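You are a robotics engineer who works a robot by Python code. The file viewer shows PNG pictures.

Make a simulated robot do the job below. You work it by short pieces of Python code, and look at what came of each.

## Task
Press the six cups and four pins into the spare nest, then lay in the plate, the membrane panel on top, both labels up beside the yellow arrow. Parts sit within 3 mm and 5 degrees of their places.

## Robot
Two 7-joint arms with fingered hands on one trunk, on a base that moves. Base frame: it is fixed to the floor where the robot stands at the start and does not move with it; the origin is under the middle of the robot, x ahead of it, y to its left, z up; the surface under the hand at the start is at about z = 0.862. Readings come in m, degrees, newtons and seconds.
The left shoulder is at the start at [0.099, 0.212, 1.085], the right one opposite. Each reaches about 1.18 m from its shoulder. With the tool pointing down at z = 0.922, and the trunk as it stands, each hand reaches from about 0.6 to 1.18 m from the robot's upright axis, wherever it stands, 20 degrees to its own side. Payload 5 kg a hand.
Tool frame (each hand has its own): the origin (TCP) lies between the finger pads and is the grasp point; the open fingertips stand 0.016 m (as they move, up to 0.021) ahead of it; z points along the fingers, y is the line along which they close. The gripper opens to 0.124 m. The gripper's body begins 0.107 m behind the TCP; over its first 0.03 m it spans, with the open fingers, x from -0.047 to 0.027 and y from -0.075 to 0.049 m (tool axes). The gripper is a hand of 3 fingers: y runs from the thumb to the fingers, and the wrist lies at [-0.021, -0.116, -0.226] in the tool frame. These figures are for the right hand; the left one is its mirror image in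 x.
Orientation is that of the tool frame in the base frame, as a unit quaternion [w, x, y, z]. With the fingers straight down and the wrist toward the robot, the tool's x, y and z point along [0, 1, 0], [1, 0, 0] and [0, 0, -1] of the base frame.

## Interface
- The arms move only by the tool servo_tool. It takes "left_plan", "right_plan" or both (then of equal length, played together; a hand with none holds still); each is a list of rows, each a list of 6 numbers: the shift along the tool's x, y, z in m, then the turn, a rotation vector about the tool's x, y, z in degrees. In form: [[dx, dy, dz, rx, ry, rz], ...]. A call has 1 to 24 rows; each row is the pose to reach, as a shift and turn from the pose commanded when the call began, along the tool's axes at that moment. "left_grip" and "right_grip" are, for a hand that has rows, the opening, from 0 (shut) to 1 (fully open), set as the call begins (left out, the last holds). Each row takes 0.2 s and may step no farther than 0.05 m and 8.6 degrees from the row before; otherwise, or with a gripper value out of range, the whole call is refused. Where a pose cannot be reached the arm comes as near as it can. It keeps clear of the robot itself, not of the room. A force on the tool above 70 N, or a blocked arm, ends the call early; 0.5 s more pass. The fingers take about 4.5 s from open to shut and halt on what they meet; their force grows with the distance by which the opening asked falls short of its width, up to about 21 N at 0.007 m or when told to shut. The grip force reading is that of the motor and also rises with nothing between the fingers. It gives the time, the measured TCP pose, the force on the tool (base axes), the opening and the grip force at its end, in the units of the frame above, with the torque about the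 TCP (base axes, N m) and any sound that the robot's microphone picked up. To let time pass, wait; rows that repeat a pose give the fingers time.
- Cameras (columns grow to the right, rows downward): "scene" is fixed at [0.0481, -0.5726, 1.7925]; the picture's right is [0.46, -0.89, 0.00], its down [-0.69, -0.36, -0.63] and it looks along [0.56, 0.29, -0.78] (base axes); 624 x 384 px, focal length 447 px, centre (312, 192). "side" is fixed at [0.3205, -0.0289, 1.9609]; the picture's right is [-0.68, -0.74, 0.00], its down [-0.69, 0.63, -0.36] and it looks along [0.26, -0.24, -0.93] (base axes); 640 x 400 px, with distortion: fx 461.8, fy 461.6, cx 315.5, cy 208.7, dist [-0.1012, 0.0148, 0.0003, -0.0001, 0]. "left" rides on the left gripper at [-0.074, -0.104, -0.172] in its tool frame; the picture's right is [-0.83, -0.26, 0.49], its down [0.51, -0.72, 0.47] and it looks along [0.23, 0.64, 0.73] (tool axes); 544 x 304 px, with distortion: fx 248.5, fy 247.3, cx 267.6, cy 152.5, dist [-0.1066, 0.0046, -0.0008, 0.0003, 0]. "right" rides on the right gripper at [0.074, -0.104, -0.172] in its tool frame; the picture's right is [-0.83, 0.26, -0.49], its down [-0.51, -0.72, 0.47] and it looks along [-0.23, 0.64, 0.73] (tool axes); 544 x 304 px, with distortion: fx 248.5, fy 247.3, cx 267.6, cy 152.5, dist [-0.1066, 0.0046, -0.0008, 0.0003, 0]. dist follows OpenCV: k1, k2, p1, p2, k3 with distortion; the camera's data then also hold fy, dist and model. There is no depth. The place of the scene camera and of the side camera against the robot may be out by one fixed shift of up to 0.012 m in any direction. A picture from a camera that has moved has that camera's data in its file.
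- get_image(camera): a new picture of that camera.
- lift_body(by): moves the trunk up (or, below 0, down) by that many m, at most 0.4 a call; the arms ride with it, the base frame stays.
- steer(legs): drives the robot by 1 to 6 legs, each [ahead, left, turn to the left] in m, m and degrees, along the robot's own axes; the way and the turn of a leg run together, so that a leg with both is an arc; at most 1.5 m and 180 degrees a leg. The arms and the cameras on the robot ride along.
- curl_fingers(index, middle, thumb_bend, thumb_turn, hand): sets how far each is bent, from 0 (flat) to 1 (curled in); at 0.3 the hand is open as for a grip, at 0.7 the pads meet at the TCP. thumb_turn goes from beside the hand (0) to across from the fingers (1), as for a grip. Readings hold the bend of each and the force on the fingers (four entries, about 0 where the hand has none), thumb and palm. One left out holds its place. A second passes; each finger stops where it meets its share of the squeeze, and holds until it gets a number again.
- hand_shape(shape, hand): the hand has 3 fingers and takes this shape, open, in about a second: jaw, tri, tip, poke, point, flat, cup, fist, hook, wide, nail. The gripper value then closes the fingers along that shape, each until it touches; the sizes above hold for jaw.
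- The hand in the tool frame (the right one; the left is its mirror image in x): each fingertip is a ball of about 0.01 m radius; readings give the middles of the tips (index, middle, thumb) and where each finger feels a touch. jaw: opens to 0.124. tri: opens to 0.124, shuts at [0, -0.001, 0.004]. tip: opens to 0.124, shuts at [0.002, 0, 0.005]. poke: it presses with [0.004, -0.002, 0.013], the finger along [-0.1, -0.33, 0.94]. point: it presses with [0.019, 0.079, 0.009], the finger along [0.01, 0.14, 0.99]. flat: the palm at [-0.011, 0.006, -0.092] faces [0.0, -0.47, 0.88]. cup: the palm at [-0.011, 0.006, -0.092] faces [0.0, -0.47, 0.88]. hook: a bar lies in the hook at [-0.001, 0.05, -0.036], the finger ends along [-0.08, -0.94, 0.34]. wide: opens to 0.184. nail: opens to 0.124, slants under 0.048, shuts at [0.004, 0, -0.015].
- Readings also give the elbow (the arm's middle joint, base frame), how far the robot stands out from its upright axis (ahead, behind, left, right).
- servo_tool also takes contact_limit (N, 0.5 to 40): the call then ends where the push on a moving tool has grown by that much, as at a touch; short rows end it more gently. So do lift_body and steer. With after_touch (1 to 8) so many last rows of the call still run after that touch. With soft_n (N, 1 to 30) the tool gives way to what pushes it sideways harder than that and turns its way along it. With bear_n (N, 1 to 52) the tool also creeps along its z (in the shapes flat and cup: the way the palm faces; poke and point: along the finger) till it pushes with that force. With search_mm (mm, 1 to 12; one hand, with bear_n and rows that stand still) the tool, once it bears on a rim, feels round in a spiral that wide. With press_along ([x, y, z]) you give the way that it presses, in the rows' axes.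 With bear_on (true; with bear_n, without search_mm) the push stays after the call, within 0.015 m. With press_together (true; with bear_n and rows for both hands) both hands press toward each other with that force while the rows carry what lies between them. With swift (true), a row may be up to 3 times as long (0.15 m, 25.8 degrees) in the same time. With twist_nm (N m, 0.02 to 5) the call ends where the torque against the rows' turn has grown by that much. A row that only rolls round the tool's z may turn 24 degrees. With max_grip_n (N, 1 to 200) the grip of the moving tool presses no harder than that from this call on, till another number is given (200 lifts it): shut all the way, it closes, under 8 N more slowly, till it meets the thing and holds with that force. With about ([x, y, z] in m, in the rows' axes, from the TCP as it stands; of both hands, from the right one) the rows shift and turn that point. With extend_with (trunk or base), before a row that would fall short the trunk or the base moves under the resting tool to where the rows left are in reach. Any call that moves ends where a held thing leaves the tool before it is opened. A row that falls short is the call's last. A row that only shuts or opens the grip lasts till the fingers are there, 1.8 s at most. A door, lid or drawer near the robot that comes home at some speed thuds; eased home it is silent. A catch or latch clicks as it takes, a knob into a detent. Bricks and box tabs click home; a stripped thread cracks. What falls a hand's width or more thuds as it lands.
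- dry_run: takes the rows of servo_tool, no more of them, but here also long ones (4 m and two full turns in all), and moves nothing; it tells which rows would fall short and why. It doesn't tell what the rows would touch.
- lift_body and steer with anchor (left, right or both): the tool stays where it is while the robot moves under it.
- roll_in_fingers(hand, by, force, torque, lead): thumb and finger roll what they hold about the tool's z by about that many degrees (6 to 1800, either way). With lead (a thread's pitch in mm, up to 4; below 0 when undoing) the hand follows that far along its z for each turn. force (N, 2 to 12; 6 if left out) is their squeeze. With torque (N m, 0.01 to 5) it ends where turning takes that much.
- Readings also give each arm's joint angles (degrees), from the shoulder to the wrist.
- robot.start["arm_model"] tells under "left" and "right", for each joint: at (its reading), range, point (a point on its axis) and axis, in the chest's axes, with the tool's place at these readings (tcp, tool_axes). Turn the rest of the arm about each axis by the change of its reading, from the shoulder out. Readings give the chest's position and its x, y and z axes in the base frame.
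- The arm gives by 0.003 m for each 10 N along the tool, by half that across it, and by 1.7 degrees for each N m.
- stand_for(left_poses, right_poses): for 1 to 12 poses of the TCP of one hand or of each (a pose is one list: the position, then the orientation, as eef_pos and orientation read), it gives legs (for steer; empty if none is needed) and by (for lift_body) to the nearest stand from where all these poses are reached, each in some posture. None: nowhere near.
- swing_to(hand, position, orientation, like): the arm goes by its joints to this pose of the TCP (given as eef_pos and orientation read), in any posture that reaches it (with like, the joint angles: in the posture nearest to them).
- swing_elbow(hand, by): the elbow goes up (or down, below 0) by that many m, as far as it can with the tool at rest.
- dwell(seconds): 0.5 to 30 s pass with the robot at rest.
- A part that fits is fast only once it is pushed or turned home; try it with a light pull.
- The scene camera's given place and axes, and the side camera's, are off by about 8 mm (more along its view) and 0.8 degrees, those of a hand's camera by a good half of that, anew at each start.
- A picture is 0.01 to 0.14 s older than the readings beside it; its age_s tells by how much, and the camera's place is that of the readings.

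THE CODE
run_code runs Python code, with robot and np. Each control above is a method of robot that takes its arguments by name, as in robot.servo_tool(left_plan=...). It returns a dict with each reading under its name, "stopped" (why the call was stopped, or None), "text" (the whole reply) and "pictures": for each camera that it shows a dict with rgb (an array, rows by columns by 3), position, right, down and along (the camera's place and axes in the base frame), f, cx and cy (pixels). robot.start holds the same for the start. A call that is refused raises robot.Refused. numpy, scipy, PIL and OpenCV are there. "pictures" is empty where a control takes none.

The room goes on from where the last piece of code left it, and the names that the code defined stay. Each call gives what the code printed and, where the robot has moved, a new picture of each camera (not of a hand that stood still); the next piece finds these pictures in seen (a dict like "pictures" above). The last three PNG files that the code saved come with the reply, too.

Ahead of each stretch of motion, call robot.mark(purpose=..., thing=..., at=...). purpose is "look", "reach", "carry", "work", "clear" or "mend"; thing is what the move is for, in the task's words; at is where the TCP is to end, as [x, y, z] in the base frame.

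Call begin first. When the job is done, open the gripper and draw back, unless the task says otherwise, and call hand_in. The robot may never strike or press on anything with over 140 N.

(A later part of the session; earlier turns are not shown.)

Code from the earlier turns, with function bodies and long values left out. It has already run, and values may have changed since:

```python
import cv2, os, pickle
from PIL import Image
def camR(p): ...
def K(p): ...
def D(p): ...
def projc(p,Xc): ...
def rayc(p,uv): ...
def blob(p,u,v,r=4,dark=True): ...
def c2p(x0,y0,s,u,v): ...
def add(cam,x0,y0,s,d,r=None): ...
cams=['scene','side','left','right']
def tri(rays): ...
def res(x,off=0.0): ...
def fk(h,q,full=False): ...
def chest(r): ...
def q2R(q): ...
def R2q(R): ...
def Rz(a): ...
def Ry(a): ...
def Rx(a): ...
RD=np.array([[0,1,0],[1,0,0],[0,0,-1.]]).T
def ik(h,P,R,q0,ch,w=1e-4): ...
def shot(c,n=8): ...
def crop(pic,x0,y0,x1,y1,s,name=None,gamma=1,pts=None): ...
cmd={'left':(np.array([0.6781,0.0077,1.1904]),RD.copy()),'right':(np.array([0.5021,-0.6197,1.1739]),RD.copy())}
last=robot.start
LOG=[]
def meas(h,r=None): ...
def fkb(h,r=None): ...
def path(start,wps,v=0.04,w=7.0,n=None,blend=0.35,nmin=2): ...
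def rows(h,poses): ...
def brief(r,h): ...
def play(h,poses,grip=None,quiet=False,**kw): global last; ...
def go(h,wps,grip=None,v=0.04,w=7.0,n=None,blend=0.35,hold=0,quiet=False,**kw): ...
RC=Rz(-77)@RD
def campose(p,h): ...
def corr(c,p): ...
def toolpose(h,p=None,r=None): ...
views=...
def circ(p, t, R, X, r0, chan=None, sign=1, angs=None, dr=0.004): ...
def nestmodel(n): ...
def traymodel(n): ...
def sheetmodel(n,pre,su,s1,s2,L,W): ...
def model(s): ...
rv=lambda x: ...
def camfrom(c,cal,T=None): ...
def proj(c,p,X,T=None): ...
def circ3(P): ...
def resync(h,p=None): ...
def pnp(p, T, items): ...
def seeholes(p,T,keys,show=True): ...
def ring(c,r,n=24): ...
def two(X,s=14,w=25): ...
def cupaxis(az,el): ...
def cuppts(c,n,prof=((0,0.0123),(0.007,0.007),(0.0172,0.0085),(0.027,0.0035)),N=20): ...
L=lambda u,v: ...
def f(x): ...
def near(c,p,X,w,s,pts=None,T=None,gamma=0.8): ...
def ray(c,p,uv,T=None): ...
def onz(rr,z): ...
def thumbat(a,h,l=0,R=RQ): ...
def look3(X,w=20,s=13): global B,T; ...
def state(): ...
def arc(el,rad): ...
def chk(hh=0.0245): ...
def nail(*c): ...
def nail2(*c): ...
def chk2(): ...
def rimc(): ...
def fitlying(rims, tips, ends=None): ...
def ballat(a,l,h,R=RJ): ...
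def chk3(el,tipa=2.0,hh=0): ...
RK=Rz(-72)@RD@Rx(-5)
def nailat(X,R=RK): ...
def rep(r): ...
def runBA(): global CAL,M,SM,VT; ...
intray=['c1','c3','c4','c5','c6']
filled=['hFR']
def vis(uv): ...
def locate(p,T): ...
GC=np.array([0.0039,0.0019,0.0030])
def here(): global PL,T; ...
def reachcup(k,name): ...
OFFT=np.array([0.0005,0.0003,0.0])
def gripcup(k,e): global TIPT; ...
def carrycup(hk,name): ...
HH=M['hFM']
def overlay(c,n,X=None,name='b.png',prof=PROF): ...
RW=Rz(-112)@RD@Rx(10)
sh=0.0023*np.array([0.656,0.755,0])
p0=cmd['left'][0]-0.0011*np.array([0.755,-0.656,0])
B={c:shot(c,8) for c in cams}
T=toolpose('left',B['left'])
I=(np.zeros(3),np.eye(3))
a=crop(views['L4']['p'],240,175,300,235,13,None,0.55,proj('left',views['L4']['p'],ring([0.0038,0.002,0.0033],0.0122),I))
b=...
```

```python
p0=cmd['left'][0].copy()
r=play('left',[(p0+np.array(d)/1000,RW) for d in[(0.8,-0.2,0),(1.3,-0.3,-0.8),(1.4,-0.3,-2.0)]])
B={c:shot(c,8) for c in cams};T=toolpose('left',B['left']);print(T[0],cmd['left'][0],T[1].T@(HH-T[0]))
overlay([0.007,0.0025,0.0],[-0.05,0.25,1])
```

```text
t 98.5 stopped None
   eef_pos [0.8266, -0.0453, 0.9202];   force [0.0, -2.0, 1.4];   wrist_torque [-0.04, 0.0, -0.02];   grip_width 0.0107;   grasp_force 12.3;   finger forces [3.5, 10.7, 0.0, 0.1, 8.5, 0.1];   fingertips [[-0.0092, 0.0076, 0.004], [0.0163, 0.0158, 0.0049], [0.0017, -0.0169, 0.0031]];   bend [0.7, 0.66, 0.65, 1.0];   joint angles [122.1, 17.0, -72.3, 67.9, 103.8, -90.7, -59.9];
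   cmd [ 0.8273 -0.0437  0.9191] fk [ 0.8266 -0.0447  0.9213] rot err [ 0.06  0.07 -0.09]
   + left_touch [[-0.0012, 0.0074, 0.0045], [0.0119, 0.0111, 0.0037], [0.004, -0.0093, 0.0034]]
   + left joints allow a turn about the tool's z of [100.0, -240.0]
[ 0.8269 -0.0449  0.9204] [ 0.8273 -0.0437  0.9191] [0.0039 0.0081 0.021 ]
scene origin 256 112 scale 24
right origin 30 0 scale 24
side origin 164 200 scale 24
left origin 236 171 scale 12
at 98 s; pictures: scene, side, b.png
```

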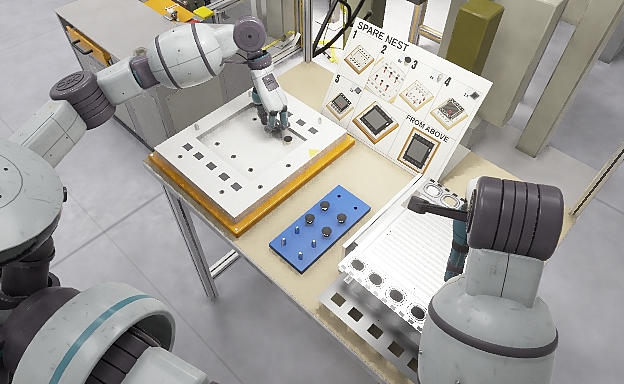

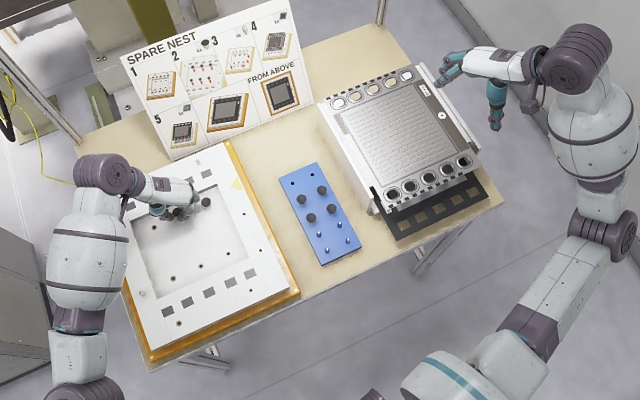

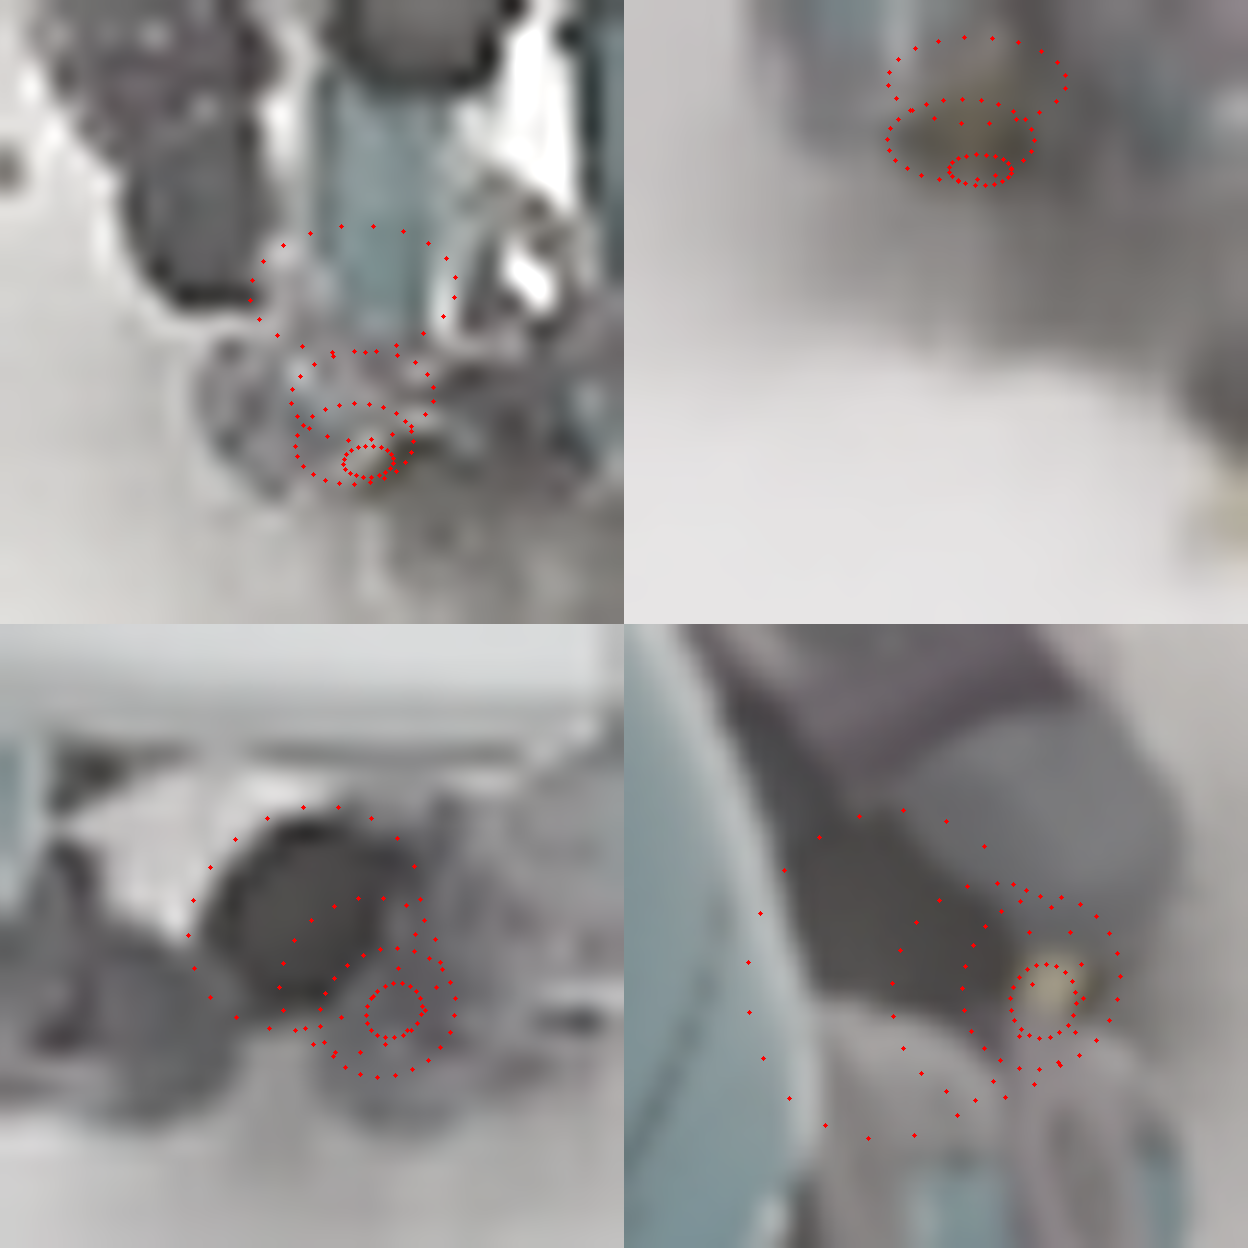

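```python
p0=cmd['left'][0].copy()
r=play('left',[(p0+np.array(d)/1000,RW) for d in[(-0.1,-0.9,-0.8),(-0.3,-1.7,-2.0),(-0.4,-2.1,-2.8)]])
B={c:shot(c,8) for c in cams};T=toolpose('left',B['left']);print(T[0],cmd['left'][0],T[1].T@(HH-T[0]))
overlay([0.007,0.0025,0.0],[-0.05,0.25,1])
```

```text
t 99.6 stopped None
   eef_pos [0.8251, -0.0457, 0.9176];   force [-1.3, 0.6, 3.0];   wrist_torque [0.0, -0.02, -0.01];   grip_width 0.0118;   grasp_force 12.0;   finger forces [4.7, 10.7, 0.1, 0.0, 11.3, 0.1];   fingertips [[-0.008, 0.0078, 0.004], [0.0149, 0.0161, 0.0049], [0.0017, -0.0169, 0.0031]];   bend [0.71, 0.66, 0.65, 1.0];   joint angles [121.9, 16.9, -72.3, 68.0, 103.6, -90.6, -59.8];
   cmd [ 0.8269 -0.0458  0.9163] fk [ 0.8258 -0.0454  0.9174] rot err [ 0.18  0.05 -0.09]
   + left_touch [[-0.0011, 0.0071, 0.0036], [0.0116, 0.0114, 0.0042], [0.0034, -0.0091, 0.002]]
   + left joints allow a turn about the tool's z of [100.0, -240.0]
[ 0.8262 -0.0455  0.9175] [ 0.8269 -0.0458  0.9163] [0.0044 0.0068 0.0184]
scene origin 256 112 scale 24
right origin 30 0 scale 24
side origin 164 200 scale 24
left origin 234 171 scale 12
at 100 s; pictures: scene, side, b.png
```

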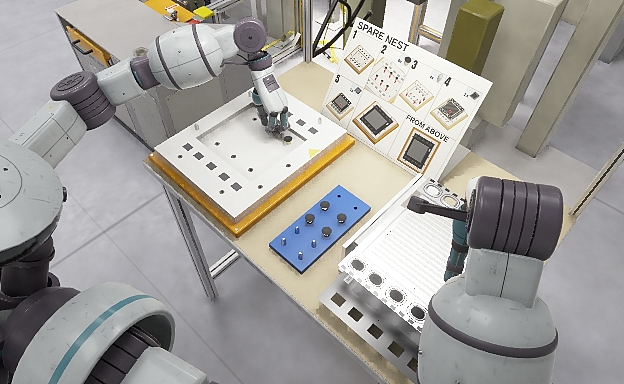

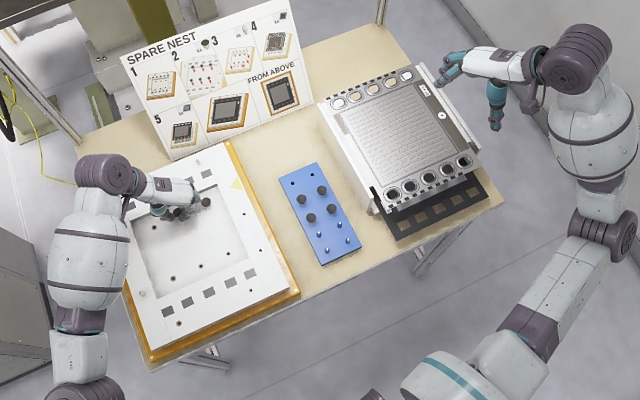

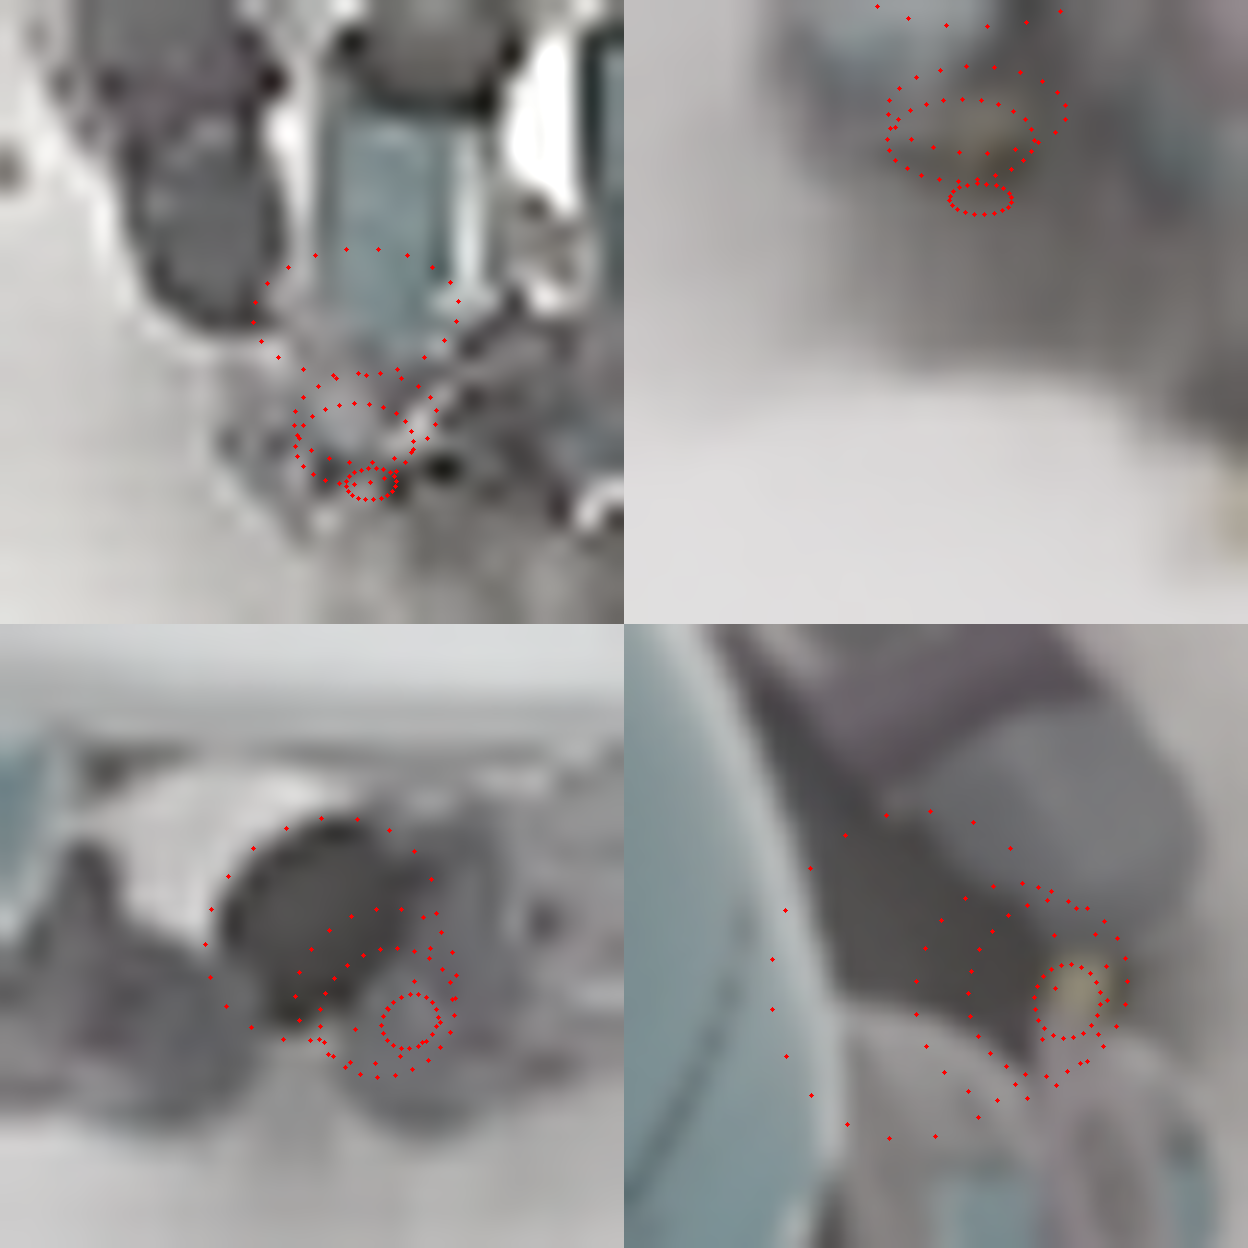

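```python
p0=cmd['left'][0].copy();R8=Rz(-112)@RD
r=play('left',[(p0+[0,0,0.001],RW),(p0+[0,0,0.0012],RW),(p0+[0,0,0.0015],R8@Rx(7)),(p0+[0,0,0.002],R8@Rx(3))],grip=0.24)
def seated(hk):
    global B,T
    B={c:shot(c,6) for c in cams};T=toolpose('left',B['left']);pts=ring(M[hk]+[0,0,0.0165],0.0121)
    Image.fromarray(np.hstack([near(k,B[k],M[hk]+[0,0,0.012],13 if k!='left' else 26,20 if k!='left' else 10,pts,None,0.7) for k in('scene','side','left')])).save('b.png')
seated('hFM')
```

```text
t 100.9 stopped None
   eef_pos [0.8253, -0.0452, 0.9175];   force [-0.7, -0.2, 0.1];   wrist_torque [0.03, 0.0, 0.01];   grip_width 0.0336;   grasp_force 0.0;   finger forces [0.0, 0.0, 0.0, 0.1, 0.0, 0.0];   fingertips [[-0.0088, 0.0268, 0.0056], [0.0159, 0.0259, 0.0057], [0.0007, -0.0261, 0.0022]];   bend [0.59, 0.59, 0.6, 1.0];   joint angles [119.5, 18.0, -69.0, 67.2, 107.0, -89.5, -61.8];
   cmd [ 0.8269 -0.0458  0.9183] fk [ 0.826  -0.0454  0.9171] rot err [ 0.15 -0.03 -0.03]
   + left joints allow a turn about the tool's z of [100.0, -240.0]
scene origin 256 113 scale 20
side origin 165 201 scale 20
left origin 237 173 scale 10
at 101 s; pictures: scene, left, side, b.png
```

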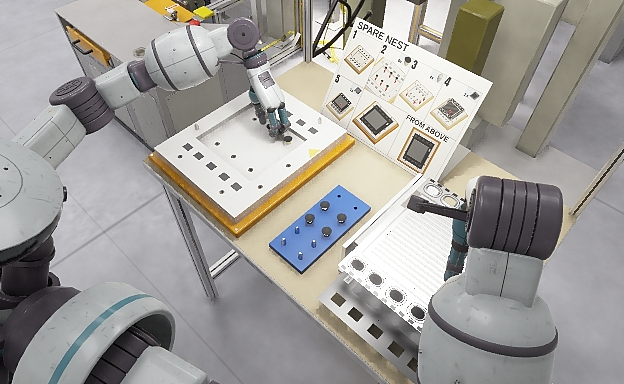

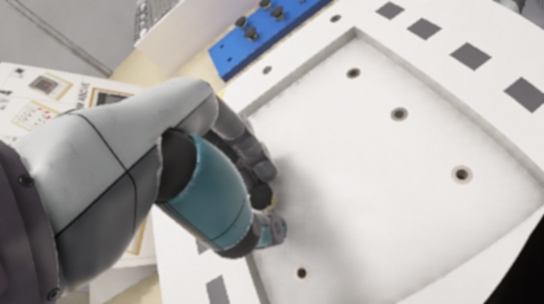

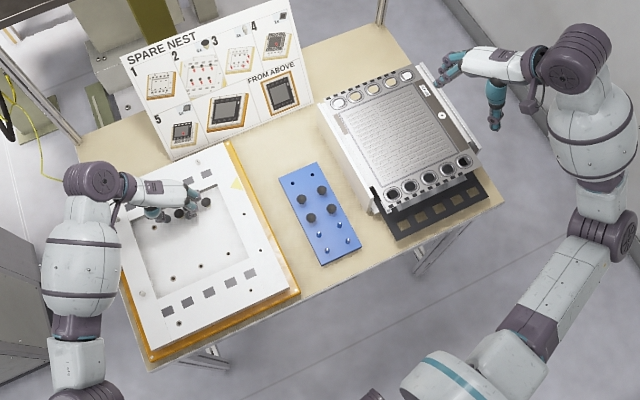

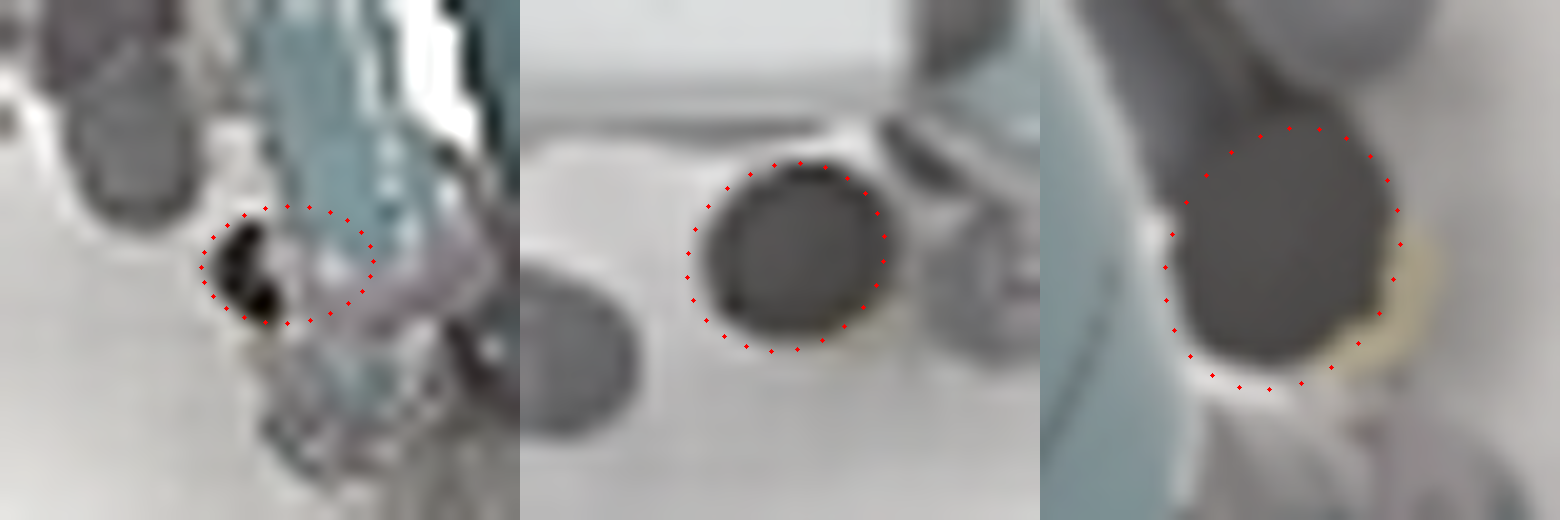

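```python
import inspect
print(TIPT,RC,RK)
B={c:shot(c,6) for c in cams}
Image.fromarray(np.vstack([cv2.resize(B['scene']['rgb'],(1248,768),interpolation=cv2.INTER_CUBIC),cv2.resize(B['side']['rgb'],(1248,780),interpolation=cv2.INTER_CUBIC)])).save('a.png')
Image.fromarray(np.vstack([cv2.resize(B[c]['rgb'],None,fx=2,fy=2,interpolation=cv2.INTER_CUBIC) for c in('left','right')])).save('b.png')
```

```text
[0.0051 0.0015 0.0019] [[ 0.9744  0.225   0.    ]
 [ 0.225  -0.9744  0.    ]
 [ 0.      0.     -1.    ]] [[ 0.9511  0.3078  0.0269]
 [ 0.309  -0.9474 -0.0829]
 [ 0.      0.0872 -0.9962]]
at 101 s; pictures: a.png, b.png
```

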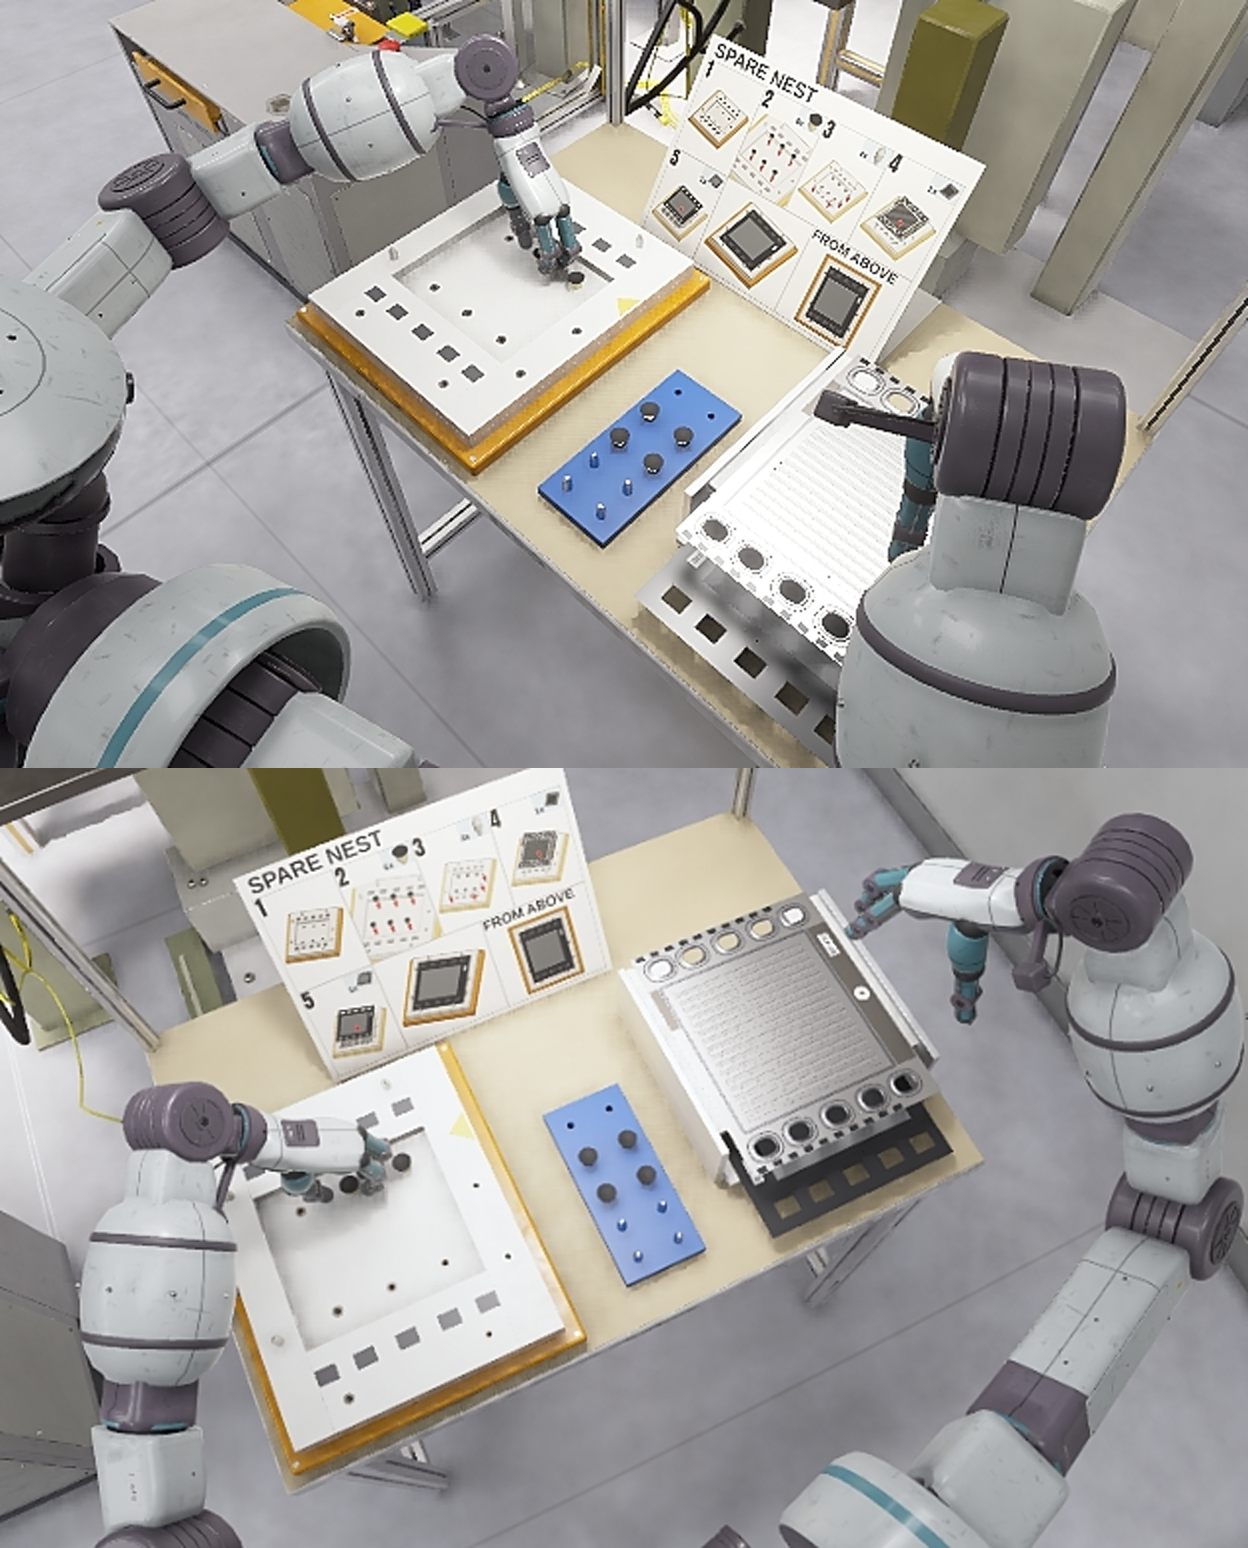

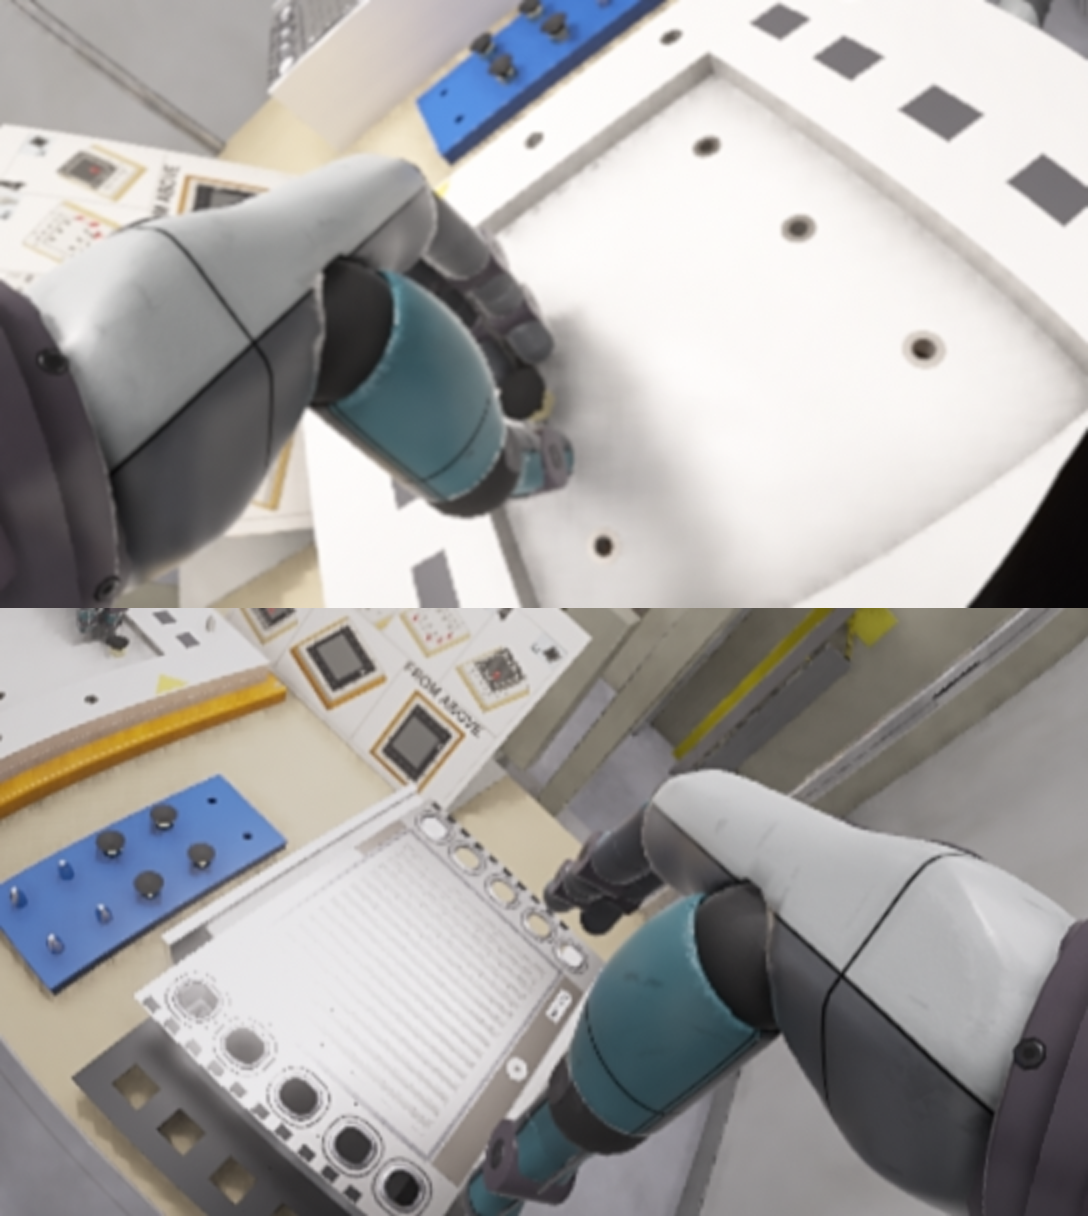

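```python
filled.append('hFM');GC[2]=0.004;OFFN=np.array([-0.0003,-0.0015,0]);offS=np.array([0.0003,-0.001,0])
def presscup(hk,name,R=None,depth=0.005):
    p0,R0=cmd['left'];R=RC@Rx(-5) if R is None else R
    top=M[hk]+[0,0,0.0163]
    robot.mark(purpose='work',thing=name,at=[float(v) for v in nailat(top,R)[0]])
    ps=path((p0,R0),[(np.r_[p0[:2],0.940],R0),nailat(top+[0,0,0.008],R)],v=0.016,blend=0.4)
    ps+=[nailat(top+[0,0,z],R) for z in(0.004,0.001,-0.002,-depth,-depth)]
    r=play('left',ps,quiet=True)
    print(r['time_s'],r['stopped'],r.get('heard'),r['left_force'],r['left_finger forces'],r['left_touch'],r['left_eef_pos'],cmd['left'][0]);return r
r=presscup('hFM','cup 2',Rz(-95)@RD@Rx(-5))
seated('hFM')
```

```text
103.4 None snap [-0.4, 1.5, 7.5] [0.1, 0.0, 0.0, 0.0, 7.6, 0.1] [None, None, [-0.0052, -0.0299, 0.0163]] [0.8262, -0.0794, 0.9341] [ 0.8268 -0.0787  0.9283]
scene origin 256 113 scale 20
side origin 165 201 scale 20
left origin 260 209 scale 10
at 103 s; pictures: scene, left, side, b.png
```

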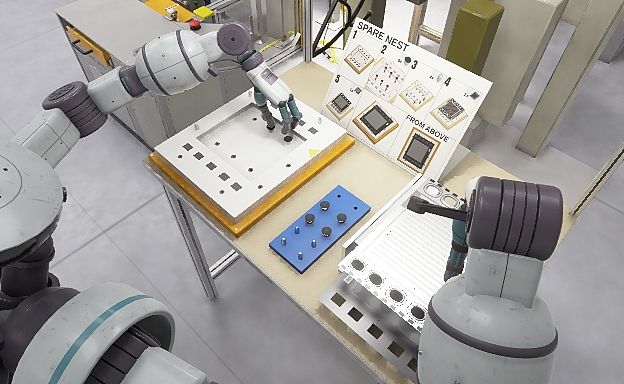

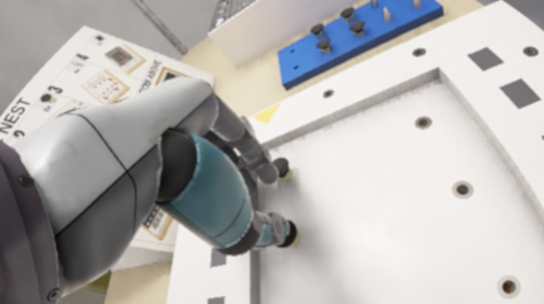

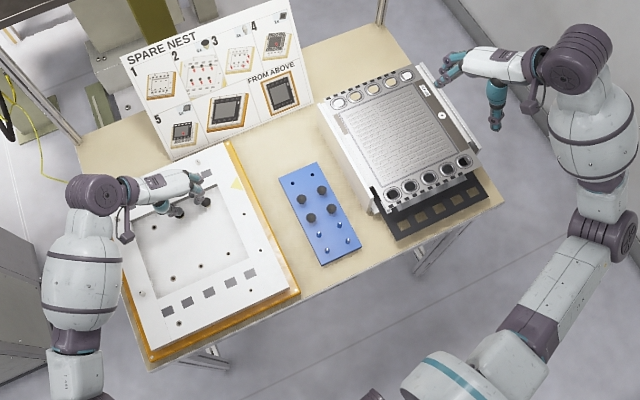

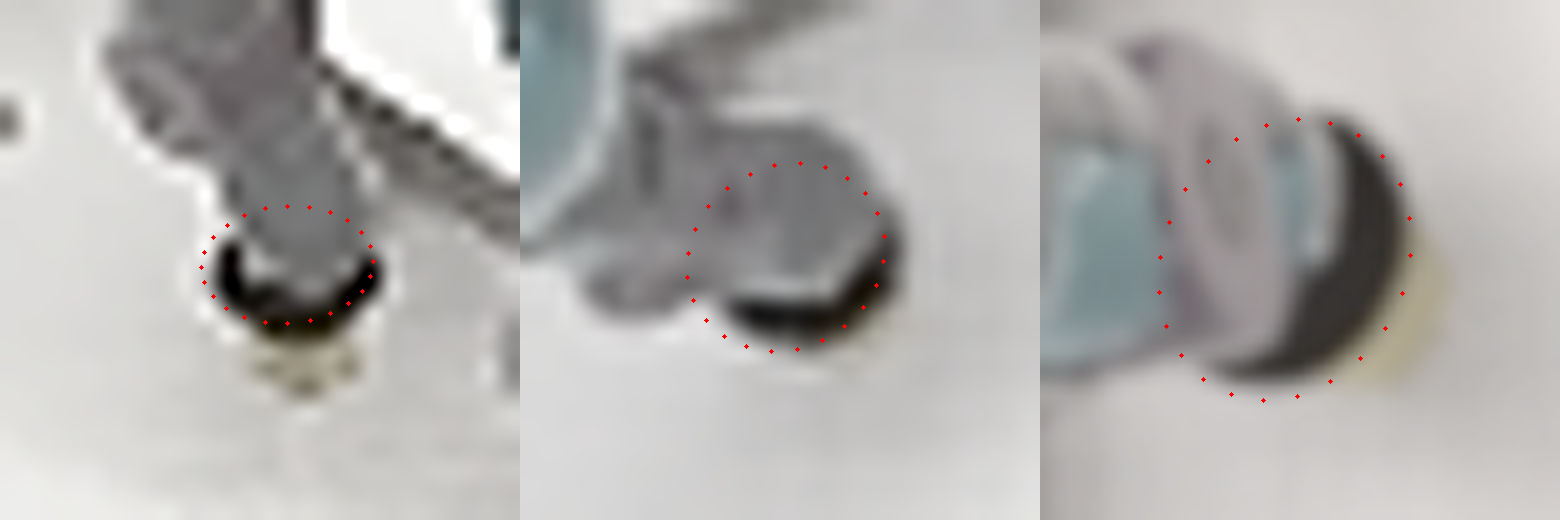

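```python
print(OFFT)
def reachcup(k,name):
    g=M[k]-RC@GC
    robot.mark(purpose='reach',thing=name,at=[float(v) for v in g])
    g=g+OFFT
    p0,R0=cmd['left'];d=np.r_[(g-p0)[:2],0]
    ps=path((p0,R0),[(np.r_[p0[:2],0.947],R0),(np.r_[(p0+0.35*d)[:2],0.957],RC),(np.r_[(p0+0.9*d)[:2],0.94],RC),(g+[0,0,0.022],RC)],v=0.038,blend=0.45)
    ps+=[(g+[0,0,z],RC) for z in(0.012,0.005,0.003)]
    r=play('left',ps,grip=0.24,quiet=True);T=here()
    e=T[1].T@(M[k]-T[0])-GC;print('cup error in tool',e,'cmd-actual',cmd['left'][0]-T[0],r['left_finger forces'],r['left_grip_width'])
    if np.abs(e[:2]).max()<0.004 and 0.0005<e[2]<0.0055:
        r=play('left',[(cmd['left'][0]+RC@e,RC)],quiet=True);T=here()
        e=T[1].T@(M[k]-T[0])-GC;print('cup error in tool',e,'cmd-actual',cmd['left'][0]-T[0],r['left_finger forces'],'cmd',cmd['left'][0])
    return e
e=reachcup('c4','cup 3')
look3(M['c4'])
```

```text
[0.0005 0.0003 0.    ]
   locate 2 [-0.0001 -0.0003 -0.0001] 1.0
cup error in tool [0.0001 0.0011 0.0034] cmd-actual [ 0.0008 -0.0008 -0.0004] [0.0, 0.0, 0.0, 0.1, 0.1, 0.1] 0.0304
   locate 3 [0.0009 0.0005 0.0002] 0.9
cup error in tool [-0.0005 -0.0004 -0.001 ] cmd-actual [ 0.0003 -0.0005  0.0006] [0.1, 0.0, 0.0, 0.0, 0.0, 0.1] cmd [ 0.6437 -0.3545  0.8949]
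left origin 216 155 scale 10
scene origin 321 196 scale 13
right origin 80 101 scale 13
side origin 301 169 scale 13
at 107 s; pictures: scene, left, side, a.png, b.png
```

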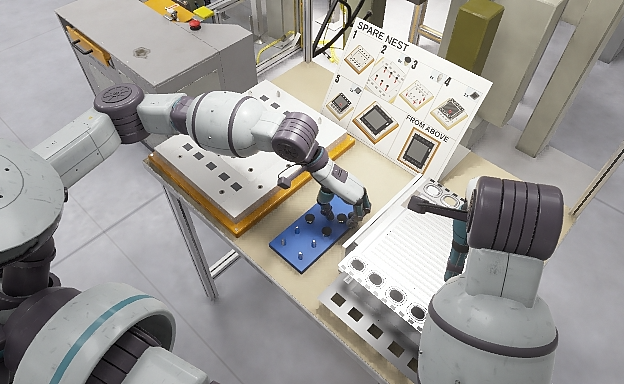

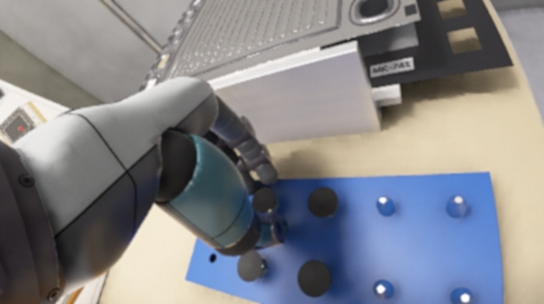

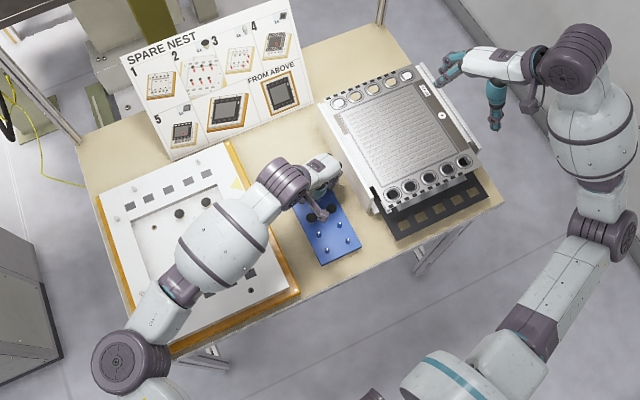

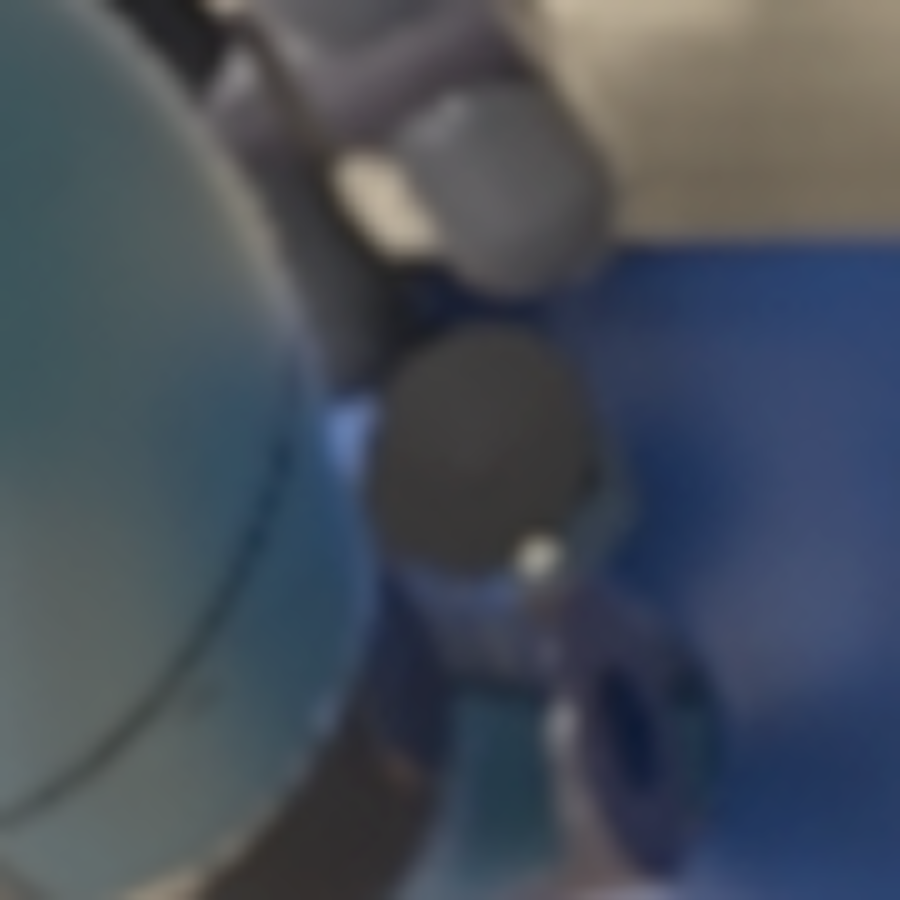

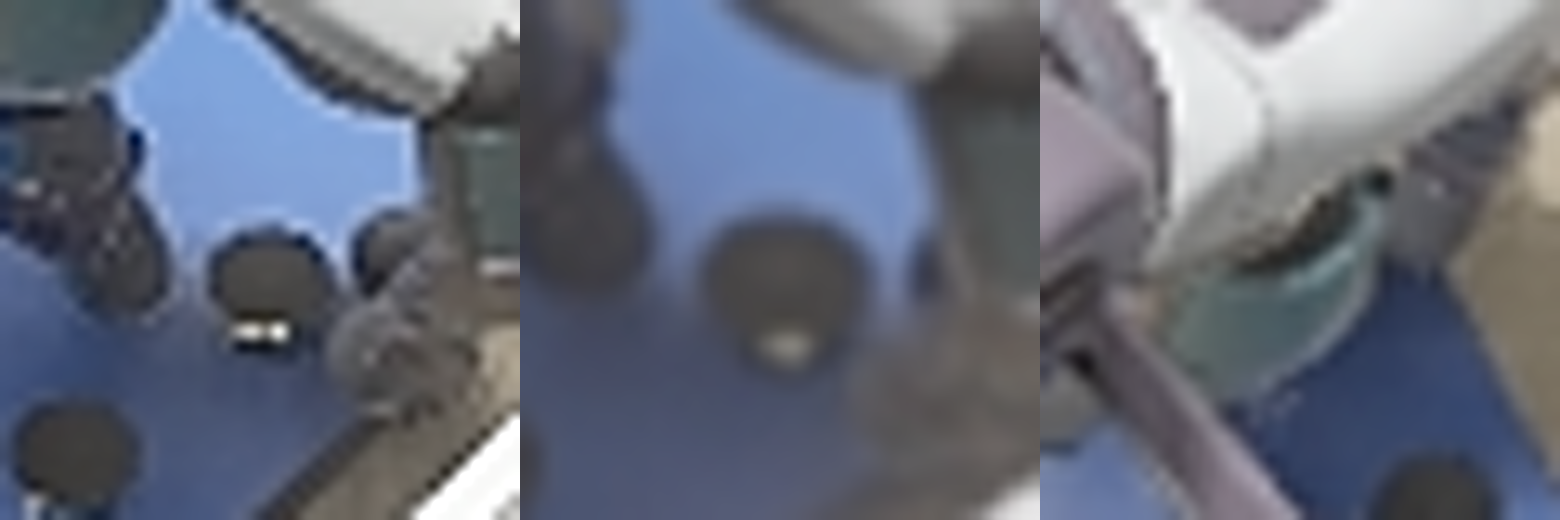

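```python
for i,l in enumerate(LOG):
    c=l['cmd']['left'][0]
    if c[1]<-0.25: print(i,l['time_s'],c,l['left_eef_pos'],fkb('left',l)[0],l['left_grip_width'],l['left_touch'])
for i in range(3):
    T=here();print(T[1].T@(M['c4']-T[0]))
```

```text
Traceback (most recent call last):
  File "code78", line 3, in <module>
    if c[1]<-0.25: print(i,l['time_s'],c,l['left_eef_pos'],fkb('left',l)[0],l['left_grip_width'],l['left_touch'])
                                                                                                 ~^^^^^^^^^^^^^^
KeyError: 'left_touch'
at 107 s; pictures: none, as the robot has not moved
```

```python
for i,l in enumerate(LOG):
    c=l['cmd']['left'][0]
    if c[1]<-0.25: print(i,l['time_s'],c,l['left_eef_pos'],fkb('left',l)[0],l['left_grip_width'],l.get('left_touch'))
for i in range(3):
    T=here();print(T[1].T@(M['c4']-T[0]))
```

```text
0 3.3 [ 0.7004 -0.3728  0.9496] [0.6987, -0.3717, 0.9499] [ 0.6996 -0.3729  0.9491] 0.0385 None
1 4.7 [ 0.6973 -0.3711  0.8929] [0.6956, -0.3719, 0.8943] [ 0.697  -0.3707  0.8922] 0.0385 None
2 6.6 [ 0.6973 -0.3711  0.8929] [0.6957, -0.3715, 0.8934] [ 0.6964 -0.3711  0.892 ] 0.015 [[-0.0048, 0.0102, -0.0001], [0.0127, 0.0118, 0.0011], [0.001, -0.0105, 0.0004]]
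3 8.0 [ 0.6973 -0.3711  0.8929] [0.6959, -0.372, 0.8939] [ 0.6965 -0.3716  0.8922] 0.028 None
4 8.5 [ 0.6982 -0.3714  0.8969] [0.6958, -0.3708, 0.8974] [ 0.6972 -0.371   0.8968] 0.0285 None
5 10.0 [ 0.6982 -0.3714  0.8969] [0.6955, -0.371, 0.8976] [ 0.6972 -0.3711  0.8968] 0.0169 [[-0.0057, 0.0093, 0.0067], [0.0125, 0.0099, 0.006], [0.0013, -0.0121, 0.0067]]
7 12.8 [ 0.6967 -0.3712  0.8946] [0.6959, -0.3725, 0.8948] [ 0.6968 -0.3715  0.8933] 0.0316 None
8 14.3 [ 0.6967 -0.3712  0.8946] [0.6956, -0.3725, 0.8949] [ 0.6968 -0.3715  0.8934] 0.0167 [[-0.0034, 0.012, 0.0037], [0.0111, 0.0124, 0.0038], [0.0021, -0.0101, 0.0028]]
9 16.0 [ 0.6967 -0.3712  0.9396] [0.695, -0.3712, 0.9402] [ 0.697  -0.3718  0.9391] 0.0178 [[-0.0047, 0.0107, 0.0026], [0.0115, 0.0112, 0.0039], [0.0019, -0.0098, 0.0033]]
58 86.8 [ 0.7121 -0.3158  0.8943] [0.7105, -0.3164, 0.8933] [ 0.711  -0.3165  0.8943] 0.0299 None
59 88.0 [ 0.7126 -0.3162  0.8955] [0.7106, -0.3159, 0.8938] [ 0.7111 -0.3159  0.894 ] 0.0143 [[-0.0027, 0.0079, 0.0004], [0.0132, 0.0101, 0.0002], [0.0015, -0.0126, 0.0032]]
69 106.7 [ 0.6434 -0.3534  0.8983] [0.6421, -0.353, 0.8988] [ 0.6427 -0.3527  0.8989] 0.0304 None
70 107.4 [ 0.6437 -0.3545  0.8949] [0.6425, -0.3547, 0.8957] [ 0.6409 -0.3548  0.8939] 0.0304 None
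   locate 3 [0.0009 0.0005 0.0002] 0.9
[0.0034 0.0015 0.003 ]
   locate 3 [0.0009 0.0005 0.0002] 0.8
[0.0034 0.0015 0.003 ]
   locate 2 [0.0009 0.0004 0.0001] 0.9
[0.0034 0.0015 0.003 ]
at 107 s; pictures: none, as the robot has not moved
```

```python
def gripcup(k):
    global TIPT
    r=play('left',[cmd['left']],grip=0,max_grip_n=12,quiet=True)
    if k in intray: intray.remove(k)
    T=here()
    print('   ',r['left_finger forces'],r['left_grip_width'],r['left_touch'],r['left_force'],r['left_fingertips'])
    cc=circ3(r['left_touch']);hole=T[1].T@(M[k]-T[0]);print('   top',cc,'hole',hole)
    TIPT=0.65*hole+0.35*cc[0];TIPT[2]=0.5*(hole[2]+cc[0][2])
    return 0.0022<cc[0][2]<0.005 and np.abs(cc[2]).max()<6 and cc[1]>0.0113 and np.abs(cc[0][:2]-GC[:2]).max()<0.0017
ok=gripcup('c4');print(ok,TIPT)
look3(M['c4'])
```

```text
locate 3 [0.0006 0.0003 0.0001] 0.7
    [3.2, 4.1, 0.1, 0.0, 8.0, 0.1] 0.0152 [[-0.0036, 0.0098, 0.0019], [0.0124, 0.0106, 0.003], [0.0013, -0.0101, 0.0031]] [0.2, 1.6, -0.8] [[-0.0094, 0.0159, 0.0052], [0.0157, 0.0174, 0.0048], [-0.0009, -0.018, 0.0045]]
   top (array([0.0048, 0.0013, 0.0029]), np.float64(0.011962760293096472), array([-4.0618,  2.4549])) hole [0.0035 0.0013 0.003 ]
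True [0.004  0.0013 0.0029]
left origin 217 155 scale 10
scene origin 321 196 scale 13
right origin 80 101 scale 13
side origin 301 169 scale 13
at 109 s; pictures: scene, left, side, a.png, b.png
```

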